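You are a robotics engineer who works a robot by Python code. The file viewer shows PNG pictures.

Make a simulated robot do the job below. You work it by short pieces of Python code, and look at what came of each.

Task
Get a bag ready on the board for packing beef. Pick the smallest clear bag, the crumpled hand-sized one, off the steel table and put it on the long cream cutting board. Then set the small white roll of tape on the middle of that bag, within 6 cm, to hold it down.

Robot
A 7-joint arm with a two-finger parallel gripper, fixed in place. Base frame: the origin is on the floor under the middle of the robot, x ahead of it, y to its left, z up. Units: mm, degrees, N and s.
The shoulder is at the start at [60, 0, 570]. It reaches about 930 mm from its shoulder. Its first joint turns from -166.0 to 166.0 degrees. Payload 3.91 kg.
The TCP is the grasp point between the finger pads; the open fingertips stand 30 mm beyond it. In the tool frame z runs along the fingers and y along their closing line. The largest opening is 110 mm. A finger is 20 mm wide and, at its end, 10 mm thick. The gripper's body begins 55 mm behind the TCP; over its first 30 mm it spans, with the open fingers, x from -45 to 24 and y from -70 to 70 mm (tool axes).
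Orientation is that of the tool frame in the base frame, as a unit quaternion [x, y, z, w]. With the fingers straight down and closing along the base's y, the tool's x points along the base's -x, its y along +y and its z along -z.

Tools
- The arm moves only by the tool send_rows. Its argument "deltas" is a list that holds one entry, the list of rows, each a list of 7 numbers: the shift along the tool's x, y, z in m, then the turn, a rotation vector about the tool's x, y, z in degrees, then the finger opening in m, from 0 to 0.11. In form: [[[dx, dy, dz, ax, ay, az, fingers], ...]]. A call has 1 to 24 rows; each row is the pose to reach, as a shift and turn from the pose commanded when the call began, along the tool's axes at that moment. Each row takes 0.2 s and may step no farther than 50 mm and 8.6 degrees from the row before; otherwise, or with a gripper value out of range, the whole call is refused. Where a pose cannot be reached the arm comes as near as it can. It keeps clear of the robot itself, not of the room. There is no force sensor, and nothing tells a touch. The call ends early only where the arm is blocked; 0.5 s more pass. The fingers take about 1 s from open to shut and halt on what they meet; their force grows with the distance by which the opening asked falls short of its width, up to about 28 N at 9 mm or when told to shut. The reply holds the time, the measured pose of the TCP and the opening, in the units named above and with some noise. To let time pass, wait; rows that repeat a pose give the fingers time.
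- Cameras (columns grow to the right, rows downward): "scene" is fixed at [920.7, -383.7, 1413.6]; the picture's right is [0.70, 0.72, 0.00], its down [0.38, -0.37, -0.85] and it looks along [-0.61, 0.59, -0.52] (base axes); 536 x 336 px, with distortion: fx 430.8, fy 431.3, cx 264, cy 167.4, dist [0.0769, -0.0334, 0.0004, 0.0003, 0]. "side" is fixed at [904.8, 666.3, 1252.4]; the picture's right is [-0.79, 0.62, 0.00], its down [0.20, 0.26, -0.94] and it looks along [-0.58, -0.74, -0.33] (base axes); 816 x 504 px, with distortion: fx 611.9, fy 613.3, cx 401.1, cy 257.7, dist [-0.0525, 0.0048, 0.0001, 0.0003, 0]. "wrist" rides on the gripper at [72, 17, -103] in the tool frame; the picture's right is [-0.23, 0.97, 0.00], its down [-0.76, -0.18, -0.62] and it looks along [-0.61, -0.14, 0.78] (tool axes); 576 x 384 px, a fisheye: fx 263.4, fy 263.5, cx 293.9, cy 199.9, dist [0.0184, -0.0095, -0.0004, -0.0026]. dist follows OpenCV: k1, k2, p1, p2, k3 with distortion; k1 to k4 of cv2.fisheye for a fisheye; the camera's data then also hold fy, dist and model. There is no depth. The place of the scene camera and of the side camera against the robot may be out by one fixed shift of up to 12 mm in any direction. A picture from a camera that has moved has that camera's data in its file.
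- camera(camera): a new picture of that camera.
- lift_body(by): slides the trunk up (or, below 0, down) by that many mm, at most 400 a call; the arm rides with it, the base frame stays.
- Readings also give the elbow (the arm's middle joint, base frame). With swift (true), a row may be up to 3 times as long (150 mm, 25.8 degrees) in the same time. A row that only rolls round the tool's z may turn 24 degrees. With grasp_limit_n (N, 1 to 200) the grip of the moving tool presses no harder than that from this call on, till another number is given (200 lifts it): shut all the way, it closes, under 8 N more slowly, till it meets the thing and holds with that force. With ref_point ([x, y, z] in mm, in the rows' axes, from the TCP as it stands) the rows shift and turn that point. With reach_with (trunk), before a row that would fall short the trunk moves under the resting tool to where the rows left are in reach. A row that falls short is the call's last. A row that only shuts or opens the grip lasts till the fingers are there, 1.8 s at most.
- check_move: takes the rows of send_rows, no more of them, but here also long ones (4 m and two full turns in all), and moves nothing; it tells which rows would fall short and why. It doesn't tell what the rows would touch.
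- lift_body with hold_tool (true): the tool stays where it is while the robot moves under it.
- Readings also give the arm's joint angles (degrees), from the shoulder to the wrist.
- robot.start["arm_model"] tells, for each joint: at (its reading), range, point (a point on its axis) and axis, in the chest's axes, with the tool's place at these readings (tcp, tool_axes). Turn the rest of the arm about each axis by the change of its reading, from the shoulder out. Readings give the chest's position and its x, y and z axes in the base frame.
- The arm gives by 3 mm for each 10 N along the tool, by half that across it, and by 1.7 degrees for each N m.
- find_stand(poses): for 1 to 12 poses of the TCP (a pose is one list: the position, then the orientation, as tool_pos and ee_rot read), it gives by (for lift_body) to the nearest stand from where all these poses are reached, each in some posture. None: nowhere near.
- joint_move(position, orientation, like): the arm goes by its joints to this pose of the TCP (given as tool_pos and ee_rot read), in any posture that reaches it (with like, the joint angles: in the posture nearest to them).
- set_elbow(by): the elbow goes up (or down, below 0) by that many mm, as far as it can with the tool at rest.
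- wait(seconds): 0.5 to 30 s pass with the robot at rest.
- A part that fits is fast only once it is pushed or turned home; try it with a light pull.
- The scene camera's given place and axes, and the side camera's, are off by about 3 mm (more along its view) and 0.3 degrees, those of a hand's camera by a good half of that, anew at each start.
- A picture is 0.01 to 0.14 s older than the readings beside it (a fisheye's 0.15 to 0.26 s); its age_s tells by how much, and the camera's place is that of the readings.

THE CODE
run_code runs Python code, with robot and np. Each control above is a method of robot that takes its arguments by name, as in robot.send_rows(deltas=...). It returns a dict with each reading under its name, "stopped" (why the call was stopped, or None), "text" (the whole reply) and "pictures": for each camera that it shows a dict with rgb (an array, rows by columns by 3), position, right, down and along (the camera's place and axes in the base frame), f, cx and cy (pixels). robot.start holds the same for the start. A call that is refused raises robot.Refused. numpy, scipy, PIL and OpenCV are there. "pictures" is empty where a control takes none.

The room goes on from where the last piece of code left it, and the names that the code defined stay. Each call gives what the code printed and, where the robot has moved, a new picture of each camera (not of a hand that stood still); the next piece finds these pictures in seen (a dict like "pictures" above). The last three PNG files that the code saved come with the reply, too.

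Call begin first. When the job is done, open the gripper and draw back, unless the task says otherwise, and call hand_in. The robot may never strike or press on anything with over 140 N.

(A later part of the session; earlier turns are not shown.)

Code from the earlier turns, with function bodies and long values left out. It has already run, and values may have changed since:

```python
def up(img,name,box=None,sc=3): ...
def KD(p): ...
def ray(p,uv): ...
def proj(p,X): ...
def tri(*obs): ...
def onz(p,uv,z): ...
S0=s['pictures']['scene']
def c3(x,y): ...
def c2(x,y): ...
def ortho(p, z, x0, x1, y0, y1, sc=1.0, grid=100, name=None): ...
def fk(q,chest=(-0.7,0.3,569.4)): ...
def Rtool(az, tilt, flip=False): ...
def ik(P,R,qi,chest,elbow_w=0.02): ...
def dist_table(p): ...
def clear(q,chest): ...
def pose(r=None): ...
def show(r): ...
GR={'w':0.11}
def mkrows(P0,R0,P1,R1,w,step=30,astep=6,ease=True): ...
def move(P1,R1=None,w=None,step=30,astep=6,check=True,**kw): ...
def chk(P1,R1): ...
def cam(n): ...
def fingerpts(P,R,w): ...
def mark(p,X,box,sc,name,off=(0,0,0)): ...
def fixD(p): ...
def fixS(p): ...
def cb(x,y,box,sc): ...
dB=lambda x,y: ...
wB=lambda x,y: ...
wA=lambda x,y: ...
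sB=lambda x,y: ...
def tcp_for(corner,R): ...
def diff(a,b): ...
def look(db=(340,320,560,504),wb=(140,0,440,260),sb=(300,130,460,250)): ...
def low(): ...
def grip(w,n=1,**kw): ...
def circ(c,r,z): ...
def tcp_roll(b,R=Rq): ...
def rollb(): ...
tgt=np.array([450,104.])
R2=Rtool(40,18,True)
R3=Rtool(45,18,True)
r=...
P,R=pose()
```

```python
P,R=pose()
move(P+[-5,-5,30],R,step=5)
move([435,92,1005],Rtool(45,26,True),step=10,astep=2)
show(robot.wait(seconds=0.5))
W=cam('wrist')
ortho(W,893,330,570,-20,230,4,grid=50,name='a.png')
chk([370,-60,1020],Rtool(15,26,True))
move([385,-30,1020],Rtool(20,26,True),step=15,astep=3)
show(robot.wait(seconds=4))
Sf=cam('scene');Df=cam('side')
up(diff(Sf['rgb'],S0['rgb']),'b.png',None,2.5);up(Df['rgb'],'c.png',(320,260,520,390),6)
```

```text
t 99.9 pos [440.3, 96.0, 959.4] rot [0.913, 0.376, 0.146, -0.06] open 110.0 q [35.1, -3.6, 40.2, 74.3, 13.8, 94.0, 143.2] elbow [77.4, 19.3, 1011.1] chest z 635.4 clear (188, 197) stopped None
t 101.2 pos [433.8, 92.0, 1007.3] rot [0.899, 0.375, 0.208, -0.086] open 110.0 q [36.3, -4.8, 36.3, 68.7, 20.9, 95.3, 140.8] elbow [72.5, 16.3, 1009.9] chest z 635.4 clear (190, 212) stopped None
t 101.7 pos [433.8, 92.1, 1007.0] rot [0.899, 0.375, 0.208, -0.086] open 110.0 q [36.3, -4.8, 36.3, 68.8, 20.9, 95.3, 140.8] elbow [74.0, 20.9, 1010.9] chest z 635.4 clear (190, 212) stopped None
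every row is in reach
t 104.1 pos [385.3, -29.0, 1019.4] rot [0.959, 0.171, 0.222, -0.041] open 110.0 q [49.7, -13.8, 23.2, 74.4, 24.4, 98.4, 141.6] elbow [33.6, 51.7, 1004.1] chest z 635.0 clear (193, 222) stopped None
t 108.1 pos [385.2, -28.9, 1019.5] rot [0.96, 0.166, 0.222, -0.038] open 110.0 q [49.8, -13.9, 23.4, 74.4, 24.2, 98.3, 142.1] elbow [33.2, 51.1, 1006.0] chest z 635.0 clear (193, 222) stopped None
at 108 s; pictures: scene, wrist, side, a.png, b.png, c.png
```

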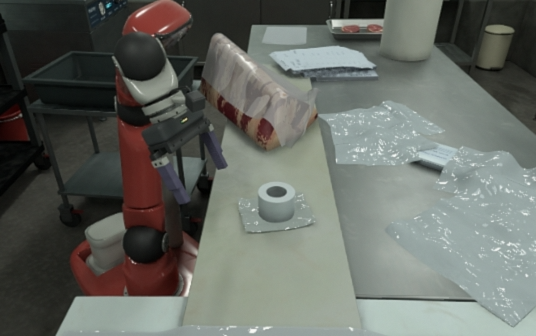

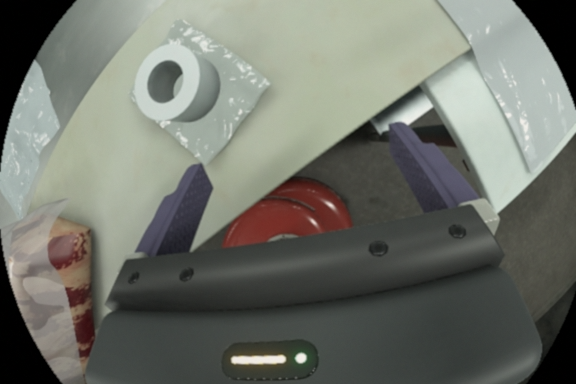

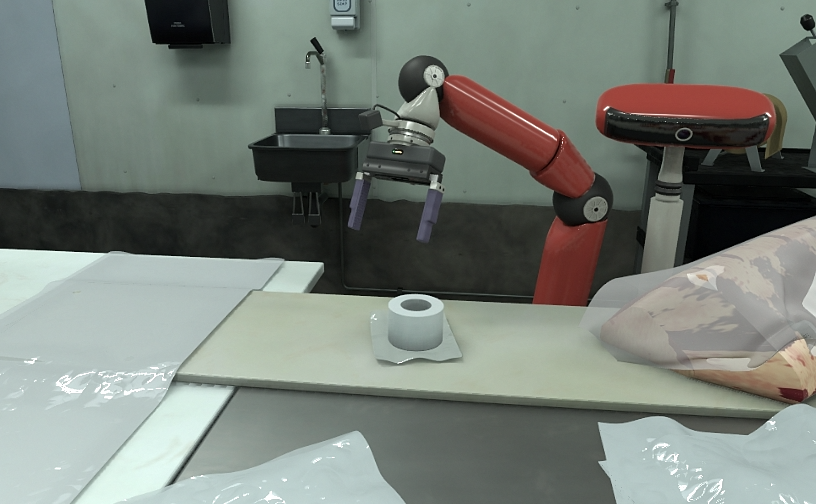

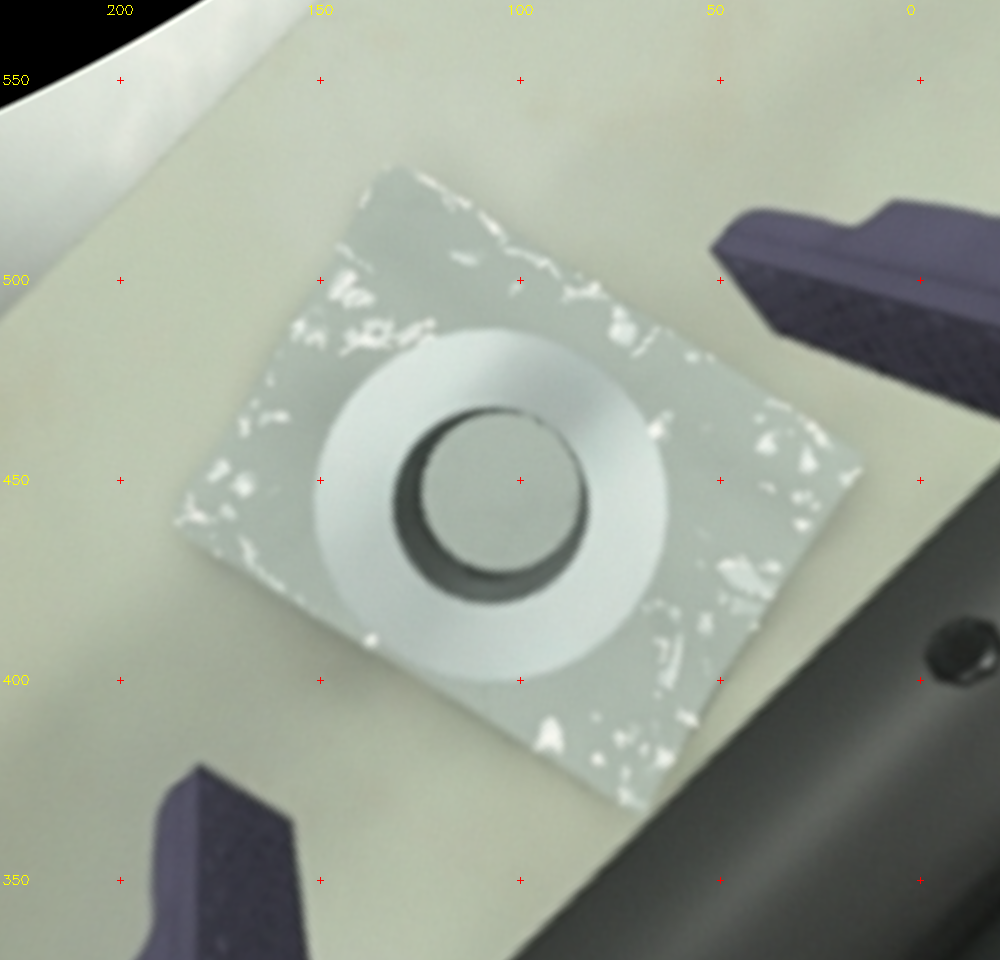

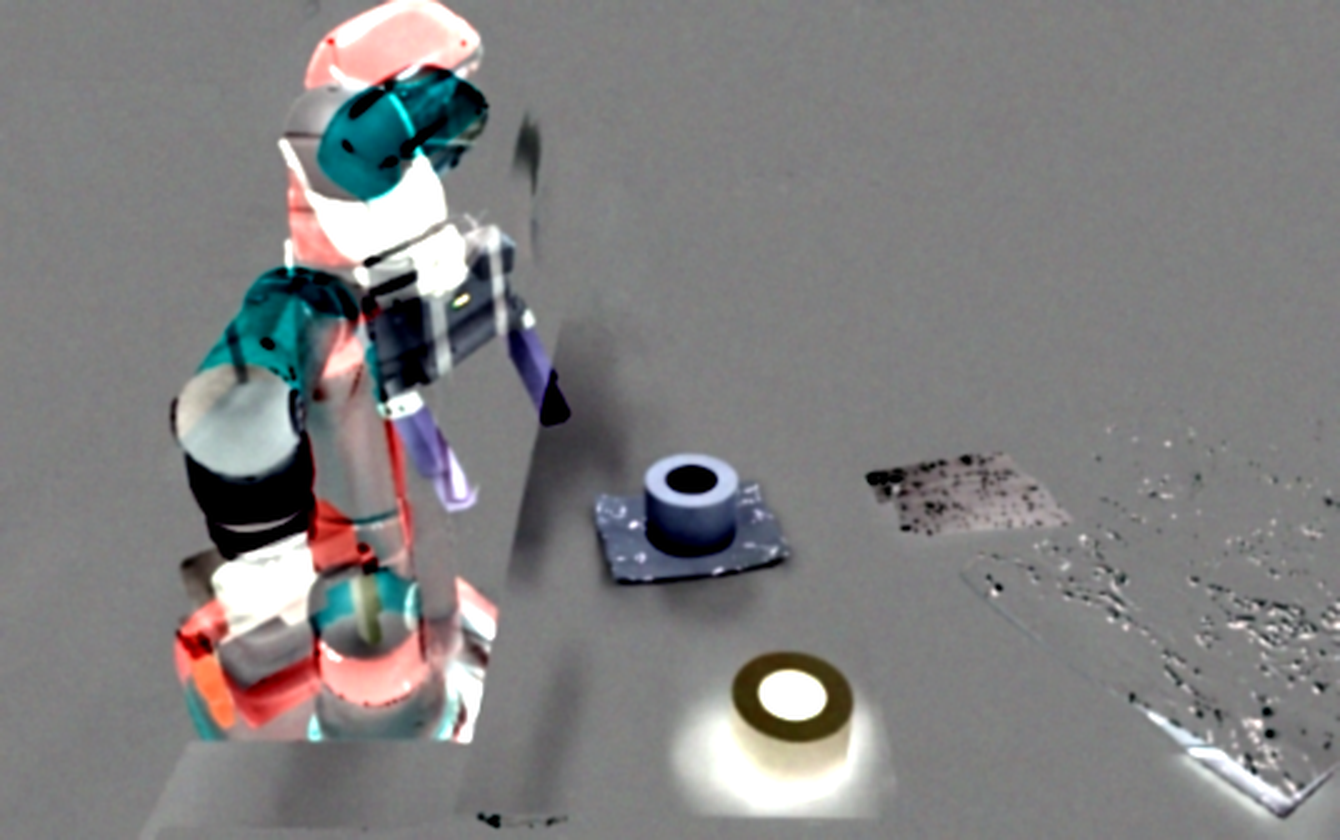

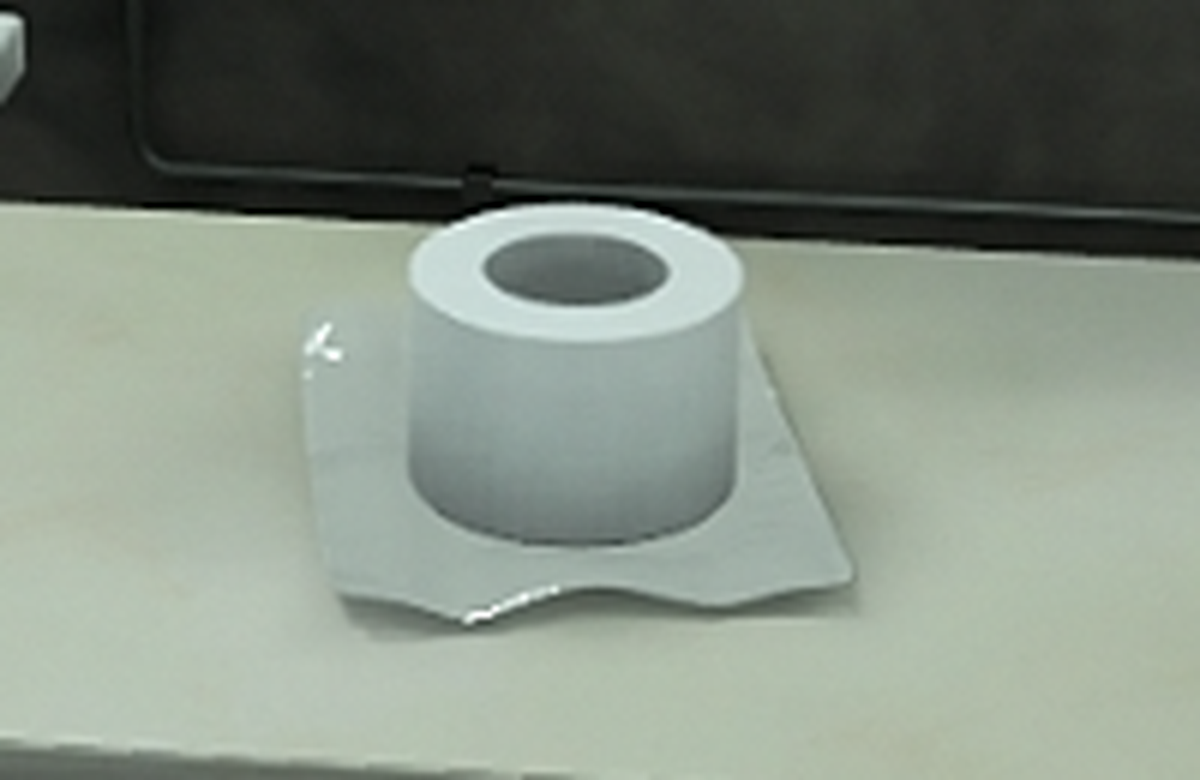

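Request:
hand_in()

```text
Handed in.
```

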